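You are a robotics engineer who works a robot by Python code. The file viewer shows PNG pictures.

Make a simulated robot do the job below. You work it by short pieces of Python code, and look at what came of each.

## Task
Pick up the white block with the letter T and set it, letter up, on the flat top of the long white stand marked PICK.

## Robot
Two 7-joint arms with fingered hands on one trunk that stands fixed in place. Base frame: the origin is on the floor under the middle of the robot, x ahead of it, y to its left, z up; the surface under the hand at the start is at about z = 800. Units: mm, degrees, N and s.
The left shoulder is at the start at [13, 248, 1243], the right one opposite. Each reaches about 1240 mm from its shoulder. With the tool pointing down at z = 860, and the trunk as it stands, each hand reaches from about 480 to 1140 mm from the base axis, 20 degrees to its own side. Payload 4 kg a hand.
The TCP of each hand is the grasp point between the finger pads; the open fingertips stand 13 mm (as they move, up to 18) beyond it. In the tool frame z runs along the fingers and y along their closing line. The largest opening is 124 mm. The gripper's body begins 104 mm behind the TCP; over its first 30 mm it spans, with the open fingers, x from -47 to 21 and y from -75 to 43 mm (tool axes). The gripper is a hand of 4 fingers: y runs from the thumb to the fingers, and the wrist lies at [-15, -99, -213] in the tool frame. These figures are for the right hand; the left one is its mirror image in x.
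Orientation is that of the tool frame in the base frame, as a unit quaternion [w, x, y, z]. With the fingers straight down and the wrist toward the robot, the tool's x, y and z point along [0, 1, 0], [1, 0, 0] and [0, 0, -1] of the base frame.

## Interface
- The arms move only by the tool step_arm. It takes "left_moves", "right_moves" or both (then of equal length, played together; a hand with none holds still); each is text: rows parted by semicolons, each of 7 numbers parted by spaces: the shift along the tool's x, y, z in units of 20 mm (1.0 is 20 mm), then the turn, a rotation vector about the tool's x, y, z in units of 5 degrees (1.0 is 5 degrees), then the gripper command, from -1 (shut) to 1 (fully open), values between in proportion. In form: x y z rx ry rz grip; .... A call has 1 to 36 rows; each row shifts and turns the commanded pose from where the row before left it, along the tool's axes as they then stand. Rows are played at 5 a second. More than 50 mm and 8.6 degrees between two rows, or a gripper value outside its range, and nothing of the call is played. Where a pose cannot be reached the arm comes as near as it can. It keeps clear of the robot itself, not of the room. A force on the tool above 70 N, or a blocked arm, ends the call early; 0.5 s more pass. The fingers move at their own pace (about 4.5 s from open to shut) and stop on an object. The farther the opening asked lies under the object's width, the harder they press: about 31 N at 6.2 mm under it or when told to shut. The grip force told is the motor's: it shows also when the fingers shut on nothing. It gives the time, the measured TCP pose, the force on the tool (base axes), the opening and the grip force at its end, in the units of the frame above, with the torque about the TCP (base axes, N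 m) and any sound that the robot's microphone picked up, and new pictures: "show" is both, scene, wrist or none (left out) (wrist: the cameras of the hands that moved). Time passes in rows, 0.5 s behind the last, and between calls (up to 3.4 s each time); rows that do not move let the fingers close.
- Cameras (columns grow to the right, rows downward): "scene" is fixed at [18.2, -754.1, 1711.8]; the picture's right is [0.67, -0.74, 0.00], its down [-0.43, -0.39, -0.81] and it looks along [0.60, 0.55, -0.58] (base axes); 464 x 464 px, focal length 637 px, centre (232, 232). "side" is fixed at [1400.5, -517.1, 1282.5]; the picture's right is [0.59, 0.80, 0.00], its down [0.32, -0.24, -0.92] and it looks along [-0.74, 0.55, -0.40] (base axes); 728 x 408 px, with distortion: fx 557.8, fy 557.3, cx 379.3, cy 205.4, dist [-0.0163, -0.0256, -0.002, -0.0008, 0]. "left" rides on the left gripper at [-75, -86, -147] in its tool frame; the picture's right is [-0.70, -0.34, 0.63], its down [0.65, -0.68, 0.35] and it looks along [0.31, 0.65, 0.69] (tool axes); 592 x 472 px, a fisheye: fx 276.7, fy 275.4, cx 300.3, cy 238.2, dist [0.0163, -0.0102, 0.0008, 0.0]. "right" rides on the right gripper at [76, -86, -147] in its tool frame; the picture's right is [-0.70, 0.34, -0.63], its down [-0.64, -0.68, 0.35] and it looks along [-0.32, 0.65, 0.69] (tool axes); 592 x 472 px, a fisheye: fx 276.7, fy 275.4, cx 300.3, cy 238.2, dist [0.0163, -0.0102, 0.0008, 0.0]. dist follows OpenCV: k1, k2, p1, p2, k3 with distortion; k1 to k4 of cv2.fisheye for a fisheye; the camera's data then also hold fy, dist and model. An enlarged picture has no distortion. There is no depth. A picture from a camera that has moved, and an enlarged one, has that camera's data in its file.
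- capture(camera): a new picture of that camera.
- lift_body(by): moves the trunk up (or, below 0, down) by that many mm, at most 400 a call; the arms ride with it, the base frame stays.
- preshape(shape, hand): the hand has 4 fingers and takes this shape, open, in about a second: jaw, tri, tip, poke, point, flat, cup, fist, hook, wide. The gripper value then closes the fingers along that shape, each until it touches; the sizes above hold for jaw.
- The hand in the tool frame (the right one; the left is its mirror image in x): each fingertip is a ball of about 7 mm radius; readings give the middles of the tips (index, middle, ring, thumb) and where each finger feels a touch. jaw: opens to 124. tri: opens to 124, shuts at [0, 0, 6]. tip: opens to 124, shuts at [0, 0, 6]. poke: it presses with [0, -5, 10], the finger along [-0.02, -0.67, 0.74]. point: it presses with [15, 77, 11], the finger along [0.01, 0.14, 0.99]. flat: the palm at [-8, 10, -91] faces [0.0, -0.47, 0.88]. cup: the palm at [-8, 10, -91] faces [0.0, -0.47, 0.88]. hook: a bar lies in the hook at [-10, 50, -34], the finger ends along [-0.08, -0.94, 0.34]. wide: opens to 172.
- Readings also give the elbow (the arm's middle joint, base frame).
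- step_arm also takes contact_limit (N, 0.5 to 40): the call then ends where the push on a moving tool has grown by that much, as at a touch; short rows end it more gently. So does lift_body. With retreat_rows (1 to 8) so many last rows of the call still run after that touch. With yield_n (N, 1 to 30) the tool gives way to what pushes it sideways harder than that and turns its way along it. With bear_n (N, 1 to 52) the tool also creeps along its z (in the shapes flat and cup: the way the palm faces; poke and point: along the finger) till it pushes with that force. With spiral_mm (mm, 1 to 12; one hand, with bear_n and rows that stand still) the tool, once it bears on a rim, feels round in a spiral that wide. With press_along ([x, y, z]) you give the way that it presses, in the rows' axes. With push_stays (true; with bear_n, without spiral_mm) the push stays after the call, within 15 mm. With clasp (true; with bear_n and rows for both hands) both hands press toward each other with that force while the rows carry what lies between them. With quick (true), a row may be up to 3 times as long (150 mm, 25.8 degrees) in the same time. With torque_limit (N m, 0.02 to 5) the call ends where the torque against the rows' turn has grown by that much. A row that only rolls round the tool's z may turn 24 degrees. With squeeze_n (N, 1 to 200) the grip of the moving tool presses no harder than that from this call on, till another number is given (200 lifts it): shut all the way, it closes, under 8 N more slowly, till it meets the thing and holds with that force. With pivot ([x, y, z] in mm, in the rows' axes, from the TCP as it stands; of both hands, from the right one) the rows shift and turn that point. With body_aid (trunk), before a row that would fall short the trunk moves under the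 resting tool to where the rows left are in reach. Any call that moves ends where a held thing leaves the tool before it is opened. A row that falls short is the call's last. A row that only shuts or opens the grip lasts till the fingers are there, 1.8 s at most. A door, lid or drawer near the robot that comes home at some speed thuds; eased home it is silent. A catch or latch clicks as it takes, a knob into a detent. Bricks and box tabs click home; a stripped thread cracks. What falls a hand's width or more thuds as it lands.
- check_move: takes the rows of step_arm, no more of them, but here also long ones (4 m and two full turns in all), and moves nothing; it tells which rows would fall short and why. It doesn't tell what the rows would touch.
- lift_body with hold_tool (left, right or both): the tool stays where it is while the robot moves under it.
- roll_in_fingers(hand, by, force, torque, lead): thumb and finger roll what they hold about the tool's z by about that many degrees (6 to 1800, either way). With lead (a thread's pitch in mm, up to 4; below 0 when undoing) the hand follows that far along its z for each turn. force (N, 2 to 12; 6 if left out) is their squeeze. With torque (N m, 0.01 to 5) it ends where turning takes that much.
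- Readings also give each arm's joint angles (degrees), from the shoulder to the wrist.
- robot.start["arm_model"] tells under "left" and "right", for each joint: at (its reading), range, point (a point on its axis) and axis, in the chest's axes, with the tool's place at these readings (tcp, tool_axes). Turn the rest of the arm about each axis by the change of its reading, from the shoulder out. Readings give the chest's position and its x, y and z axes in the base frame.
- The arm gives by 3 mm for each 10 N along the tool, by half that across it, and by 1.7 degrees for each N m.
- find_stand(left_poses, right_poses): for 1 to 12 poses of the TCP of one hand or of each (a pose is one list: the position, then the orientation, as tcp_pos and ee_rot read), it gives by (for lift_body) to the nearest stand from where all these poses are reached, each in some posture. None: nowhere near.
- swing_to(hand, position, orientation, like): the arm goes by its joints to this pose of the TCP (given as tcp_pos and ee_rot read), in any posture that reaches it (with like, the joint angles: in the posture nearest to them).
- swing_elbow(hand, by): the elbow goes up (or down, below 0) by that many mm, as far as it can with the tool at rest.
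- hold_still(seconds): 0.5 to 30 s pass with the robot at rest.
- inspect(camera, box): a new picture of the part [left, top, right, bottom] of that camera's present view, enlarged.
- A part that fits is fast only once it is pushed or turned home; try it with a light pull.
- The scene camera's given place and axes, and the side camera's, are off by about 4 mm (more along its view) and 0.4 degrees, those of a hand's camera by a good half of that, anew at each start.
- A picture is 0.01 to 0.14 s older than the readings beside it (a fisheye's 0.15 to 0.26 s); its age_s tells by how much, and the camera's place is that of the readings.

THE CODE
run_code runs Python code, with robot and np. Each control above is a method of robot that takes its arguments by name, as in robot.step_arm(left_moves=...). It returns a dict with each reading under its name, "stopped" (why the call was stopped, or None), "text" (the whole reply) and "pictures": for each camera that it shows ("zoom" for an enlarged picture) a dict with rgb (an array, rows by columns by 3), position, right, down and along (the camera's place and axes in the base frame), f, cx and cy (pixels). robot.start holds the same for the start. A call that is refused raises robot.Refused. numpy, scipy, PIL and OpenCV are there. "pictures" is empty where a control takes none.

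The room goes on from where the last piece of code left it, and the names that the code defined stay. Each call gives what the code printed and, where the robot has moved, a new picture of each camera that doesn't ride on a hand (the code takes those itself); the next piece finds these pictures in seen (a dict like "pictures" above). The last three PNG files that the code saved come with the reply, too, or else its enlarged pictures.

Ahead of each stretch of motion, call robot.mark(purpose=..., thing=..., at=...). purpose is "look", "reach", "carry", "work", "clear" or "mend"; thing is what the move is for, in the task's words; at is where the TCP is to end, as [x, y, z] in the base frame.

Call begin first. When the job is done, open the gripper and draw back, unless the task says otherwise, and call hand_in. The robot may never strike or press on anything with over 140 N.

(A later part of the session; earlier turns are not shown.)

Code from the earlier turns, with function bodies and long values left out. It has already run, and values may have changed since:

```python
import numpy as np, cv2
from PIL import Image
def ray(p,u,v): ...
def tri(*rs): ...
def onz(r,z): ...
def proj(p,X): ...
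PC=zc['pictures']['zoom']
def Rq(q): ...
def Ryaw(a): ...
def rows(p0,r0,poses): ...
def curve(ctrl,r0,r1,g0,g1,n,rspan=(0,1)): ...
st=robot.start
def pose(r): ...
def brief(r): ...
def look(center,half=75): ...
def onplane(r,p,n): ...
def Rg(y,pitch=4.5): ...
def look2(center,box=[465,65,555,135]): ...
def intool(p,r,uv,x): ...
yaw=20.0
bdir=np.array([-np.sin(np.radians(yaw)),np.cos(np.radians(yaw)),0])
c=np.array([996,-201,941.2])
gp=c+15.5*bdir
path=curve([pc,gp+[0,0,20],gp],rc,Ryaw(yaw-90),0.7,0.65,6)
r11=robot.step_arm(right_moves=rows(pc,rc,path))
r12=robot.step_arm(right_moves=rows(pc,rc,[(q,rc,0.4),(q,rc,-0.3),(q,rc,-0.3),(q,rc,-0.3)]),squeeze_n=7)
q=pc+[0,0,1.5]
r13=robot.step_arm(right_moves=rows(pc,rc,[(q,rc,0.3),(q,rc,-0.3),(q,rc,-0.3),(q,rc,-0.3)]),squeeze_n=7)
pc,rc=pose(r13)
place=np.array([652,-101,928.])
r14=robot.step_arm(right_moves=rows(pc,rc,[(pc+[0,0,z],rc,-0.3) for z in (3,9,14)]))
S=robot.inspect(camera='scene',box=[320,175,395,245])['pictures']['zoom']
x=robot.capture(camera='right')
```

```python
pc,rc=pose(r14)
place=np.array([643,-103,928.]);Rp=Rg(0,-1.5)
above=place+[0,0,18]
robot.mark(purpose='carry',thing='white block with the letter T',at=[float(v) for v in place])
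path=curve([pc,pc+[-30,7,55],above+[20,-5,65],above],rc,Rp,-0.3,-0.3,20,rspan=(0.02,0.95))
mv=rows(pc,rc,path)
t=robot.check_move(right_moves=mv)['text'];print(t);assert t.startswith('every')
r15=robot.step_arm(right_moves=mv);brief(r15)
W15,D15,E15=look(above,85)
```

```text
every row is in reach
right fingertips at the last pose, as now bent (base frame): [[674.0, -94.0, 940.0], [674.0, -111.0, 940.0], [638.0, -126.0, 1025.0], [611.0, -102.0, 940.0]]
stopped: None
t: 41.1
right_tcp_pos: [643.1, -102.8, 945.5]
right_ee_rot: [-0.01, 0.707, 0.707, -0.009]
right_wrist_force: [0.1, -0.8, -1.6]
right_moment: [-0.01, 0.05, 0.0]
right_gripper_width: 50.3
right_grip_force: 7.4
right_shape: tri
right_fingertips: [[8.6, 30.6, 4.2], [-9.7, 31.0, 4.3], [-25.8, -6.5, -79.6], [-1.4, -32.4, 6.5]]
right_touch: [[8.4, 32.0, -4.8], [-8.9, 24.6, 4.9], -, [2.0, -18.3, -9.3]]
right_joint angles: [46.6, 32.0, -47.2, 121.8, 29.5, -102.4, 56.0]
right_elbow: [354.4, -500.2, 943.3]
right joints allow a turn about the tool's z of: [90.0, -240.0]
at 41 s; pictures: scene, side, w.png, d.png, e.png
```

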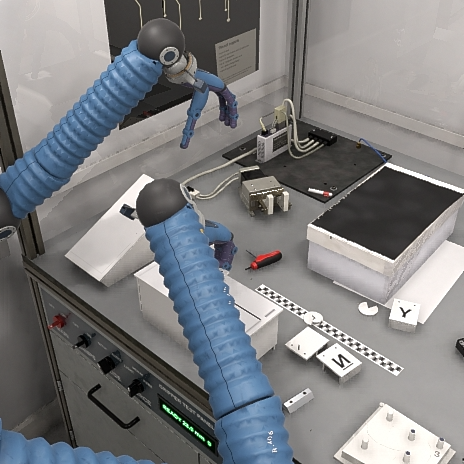

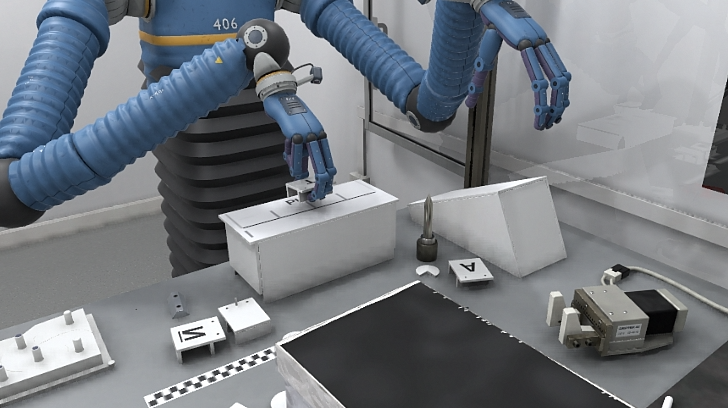

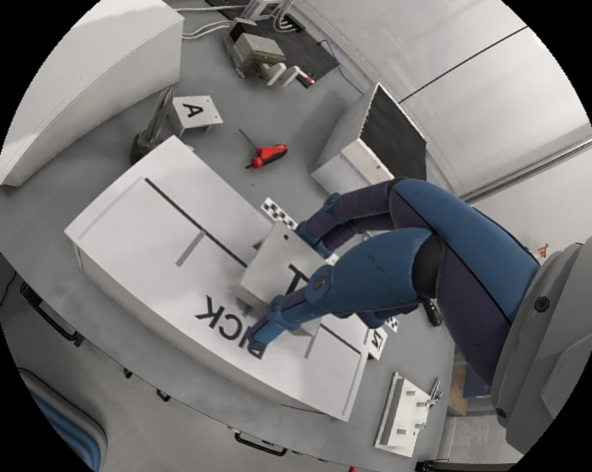

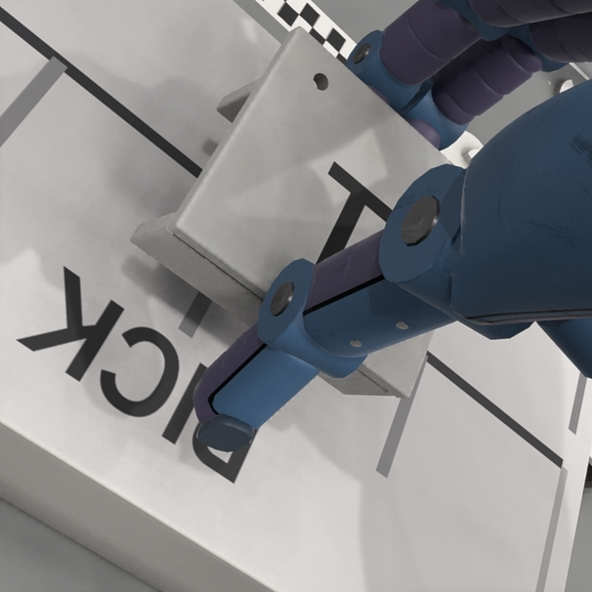

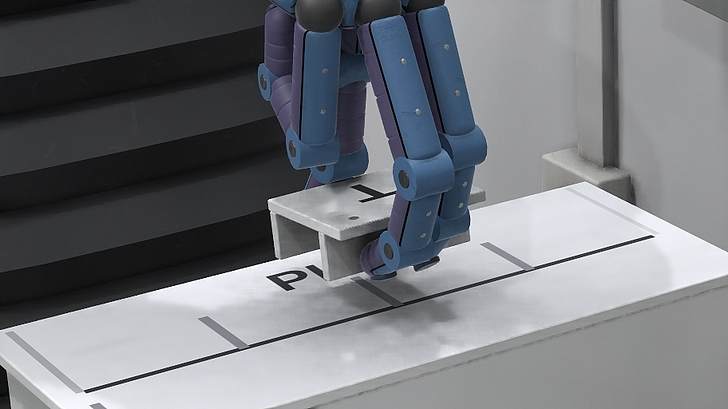

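```python
print('tick1',tri(ray(D15,60,62),ray(E15,529,268)),tri(ray(D15,60,62),ray(PC,212,366)))
print('lineR',tri(ray(D15,562,465),ray(E15,84,391)),tri(ray(D15,562,465),ray(PC,396,504)))
print('tick3 end',tri(ray(D15,382,475),ray(E15,204,317)))
print('foot wall right',tri(ray(D15,345,393),ray(E15,274,257)))
print('top corner',tri(ray(D15,412,393),ray(E15,268,200)),tri(ray(D15,298,26),ray(E15,485,192)))
for uv in [(65,232),(173,135),(346,420)]: print(onz(ray(W15,*uv),911))
```

```text
tick1 (array([660.7, -39. , 914.8]), [1.4, 1.4]) (array([658.7, -37.8, 913.8]), [2.9, 2.9])
lineR (array([ 661.7, -227.6,  913.4]), [2.1, 2.1]) (array([ 662. , -224.5,  914.1]), [0.1, 0.1])
tick3 end (array([ 627.2, -164.4,  913.6]), [1.4, 1.4])
foot wall right (array([ 630.4, -134.2,  931.9]), [2.2, 2.2])
top corner (array([ 629.3, -134.7,  954.9]), [2.0, 2.0]) (array([678.9, -69.6, 959.5]), [1.3, 1.3])
[593.6  35.3 911. ]
[712.1  36.9 911. ]
[ 595.2 -235.8  911. ]
at 41 s; pictures: none, as the robot has not moved
```

```python
pc,rc=pose(r15)
r16=robot.step_arm(right_moves=rows(pc,rc,[(pc-[0,0,z],rc,-0.3) for z in (4,9,13,15.5,17,18,19,19.7)]),contact_limit=2.5);brief(r16)
W16,D16,E16=look(above,85)
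```

```text
stopped: None
t: 42.9
right_tcp_pos: [643.4, -101.1, 925.2]
right_ee_rot: [-0.01, 0.707, 0.707, -0.009]
right_wrist_force: [0.4, 0.1, 1.9]
right_moment: [0.0, 0.08, -0.01]
right_gripper_width: 50.6
right_grip_force: 6.9
right_shape: tri
right_fingertips: [[8.6, 30.6, 4.2], [-9.7, 31.0, 4.3], [-25.8, -6.5, -79.6], [-1.4, -32.4, 6.5]]
right_touch: [[8.7, 32.3, -6.2], [-8.6, 25.0, 4.6], -, [1.9, -17.9, -8.0]]
right_joint angles: [45.3, 32.2, -47.9, 121.3, 28.2, -100.8, 56.0]
right_elbow: [351.0, -502.8, 938.5]
right joints allow a turn about the tool's z of: [90.0, -240.0]
at 43 s; pictures: scene, side, w.png, d.png, e.png
```

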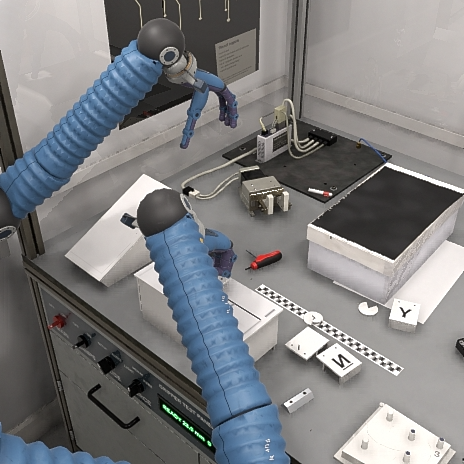

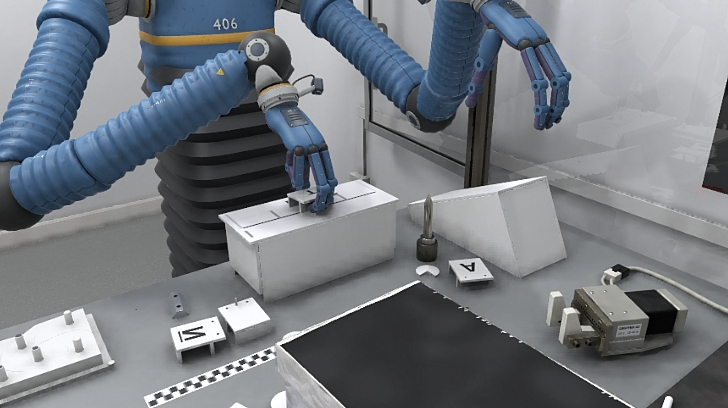

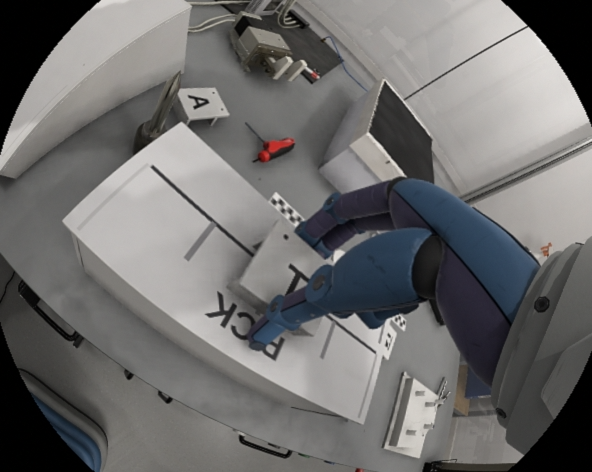

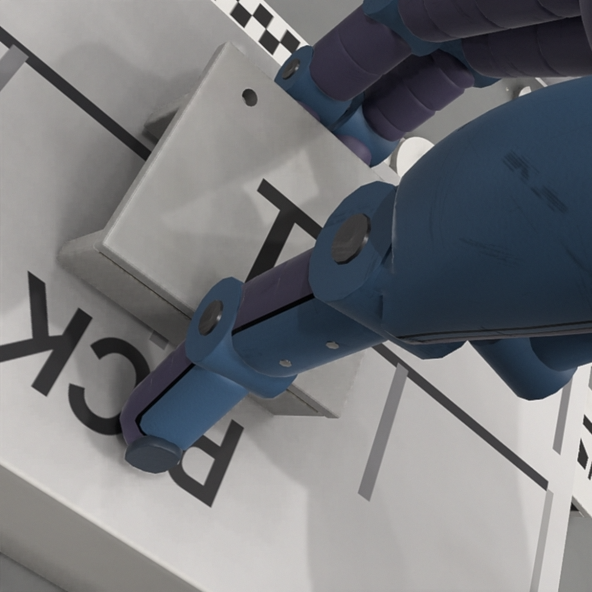

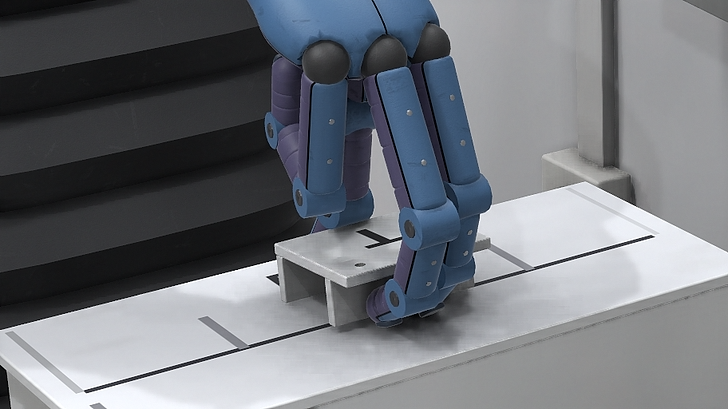

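```python
pc,rc=pose(r16)
end=np.array([610,-190,1070.])
robot.mark(purpose='clear',thing='white block with the letter T',at=[float(v) for v in end])
q=pc+[0,0,1.5]
r17=robot.step_arm(right_moves=rows(pc,rc,[(q,rc,0.0),(q,rc,0.65)]));brief(r17)
assert r17['stopped'] is None and r17['right_gripper_width']>88
pc,rc=pose(r17)
path=curve([pc,pc+[0,0,70],pc+[0,0,110],end],rc,Ryaw(0),1,1,10)
r18=robot.step_arm(right_moves=rows(pc,rc,path));brief(r18)
W18,D18,E18=look(np.array([652,-102,930.]),85)
```

```text
stopped: None
t: 45.0
right_tcp_pos: [642.9, -101.9, 927.0]
right_ee_rot: [-0.01, 0.707, 0.707, -0.009]
right_wrist_force: [0.0, -0.6, 0.1]
right_moment: [0.0, -0.03, 0.03]
right_gripper_width: 101.7
right_grip_force: 0.2
right_shape: tri
right_fingertips: [[9.6, 58.0, 5.1], [-9.1, 57.9, 4.8], [-23.2, -9.8, -66.6], [-0.2, -58.8, 3.6]]
right_joint angles: [45.3, 32.1, -47.9, 121.3, 28.2, -100.9, 56.0]
right_elbow: [351.0, -502.8, 938.5]
right joints allow a turn about the tool's z of: [90.0, -240.0]
stopped: None
t: 47.4
right_tcp_pos: [612.1, -190.9, 1070.4]
right_ee_rot: [0.0, 0.708, 0.706, -0.001]
right_wrist_force: [0.6, 0.7, -0.4]
right_moment: [-0.02, 0.04, -0.01]
right_gripper_width: 122.3
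right_grip_force: 0.2
right_shape: tri
right_fingertips: [[9.1, 69.2, 5.5], [-8.0, 69.2, 5.0], [-23.2, -9.8, -66.6], [0.1, -68.6, 0.5]]
right_joint angles: [59.5, 45.4, -46.7, 129.2, 47.6, -103.7, 60.3]
right_elbow: [354.1, -598.1, 1063.3]
right joints allow a turn about the tool's z of: [100.0, -240.0]
at 47 s; pictures: scene, side, w.png, d.png, e.png
```

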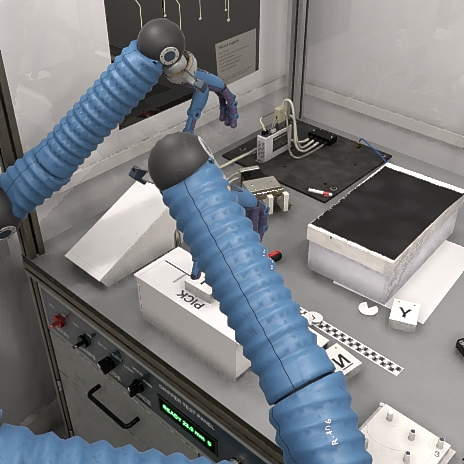

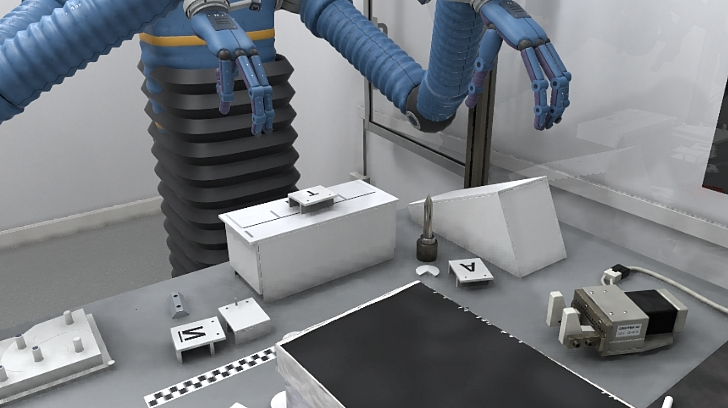

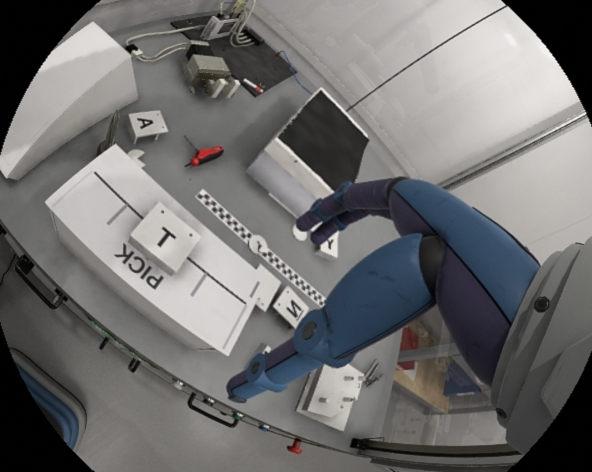

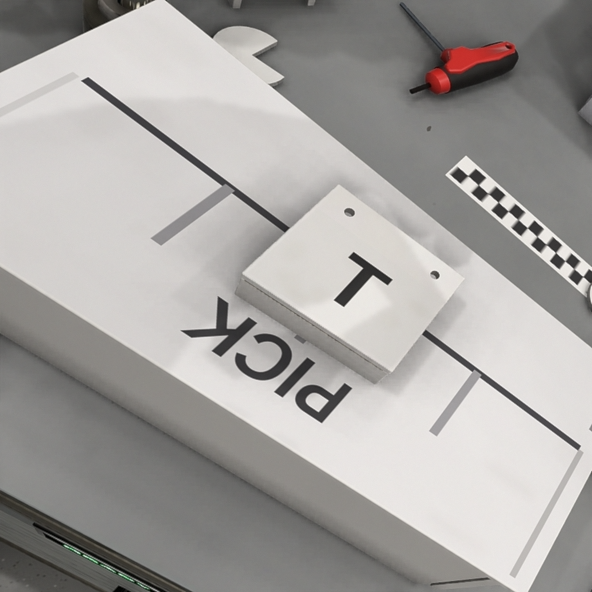

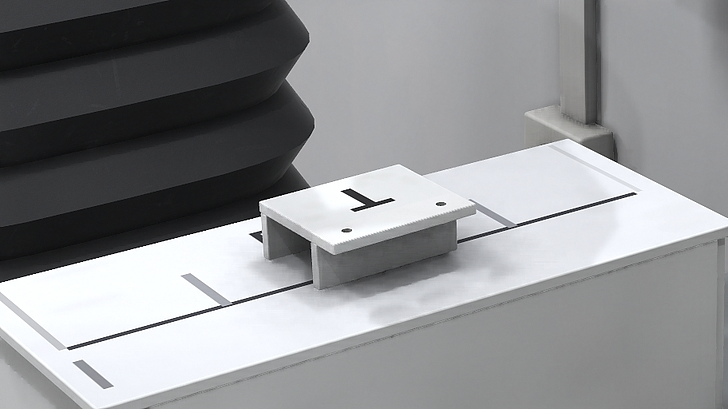

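```python
A=st['pictures']['side'];B=robot.capture(camera='side')['pictures']['side']
for a,b in [((280,332),(276,346)),((421,275),(418,281))]: print(onz(ray(A,*a),919),onz(ray(B,*b),919))
LA=st['pictures']['left'];LB=robot.capture(camera='left')['pictures']['left']
def ov(A,B):
    a=cv2.cvtColor(A['rgb'],cv2.COLOR_RGB2GRAY);b=cv2.cvtColor(B['rgb'],cv2.COLOR_RGB2GRAY)
    return cv2.resize(np.dstack([a,b,b]),None,fx=1.6,fy=1.6)
Image.fromarray(ov(A,B)).save('o1.png');Image.fromarray(ov(LA,LB)).save('o2.png');Image.fromarray(ov(st['pictures']['scene'],seen['scene'])).save('o3.png')
```

```text
[ 936.9 -307.9  919. ] [ 956.2 -322.4  919. ]
[ 935.  -107.1  919. ] [ 944.  -119.7  919. ]
at 47 s; pictures: o1.png, o2.png, o3.png
```

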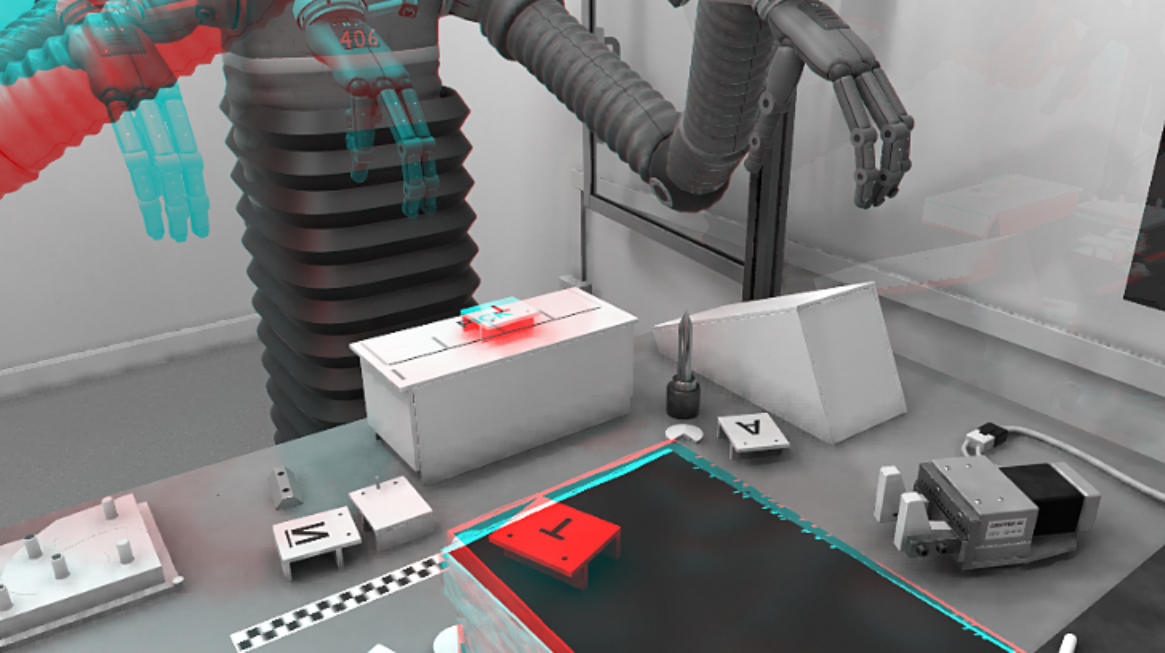

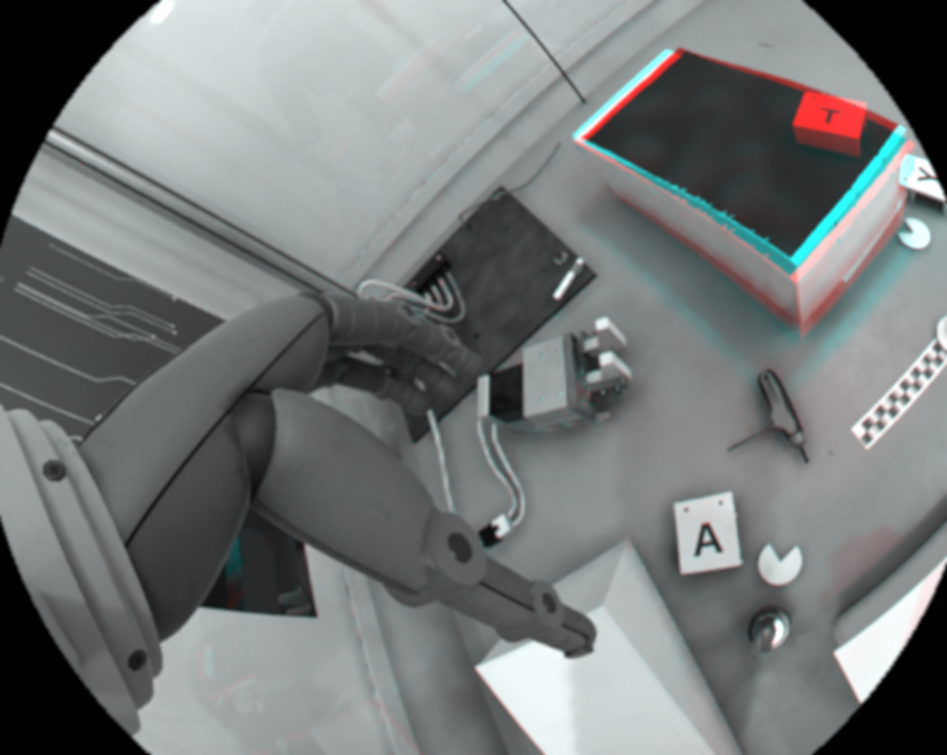

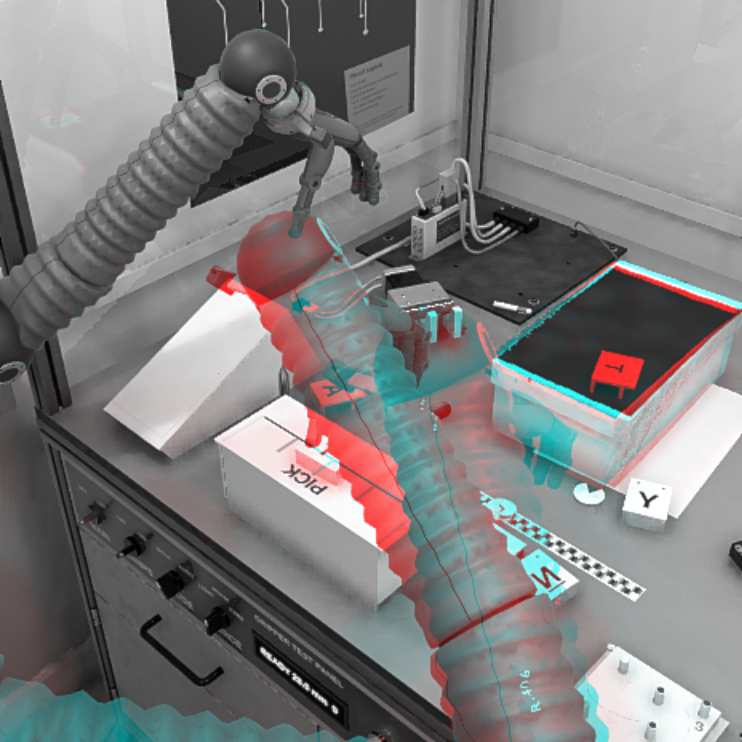

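Request:
hand_in()

```text
Handed in.
```

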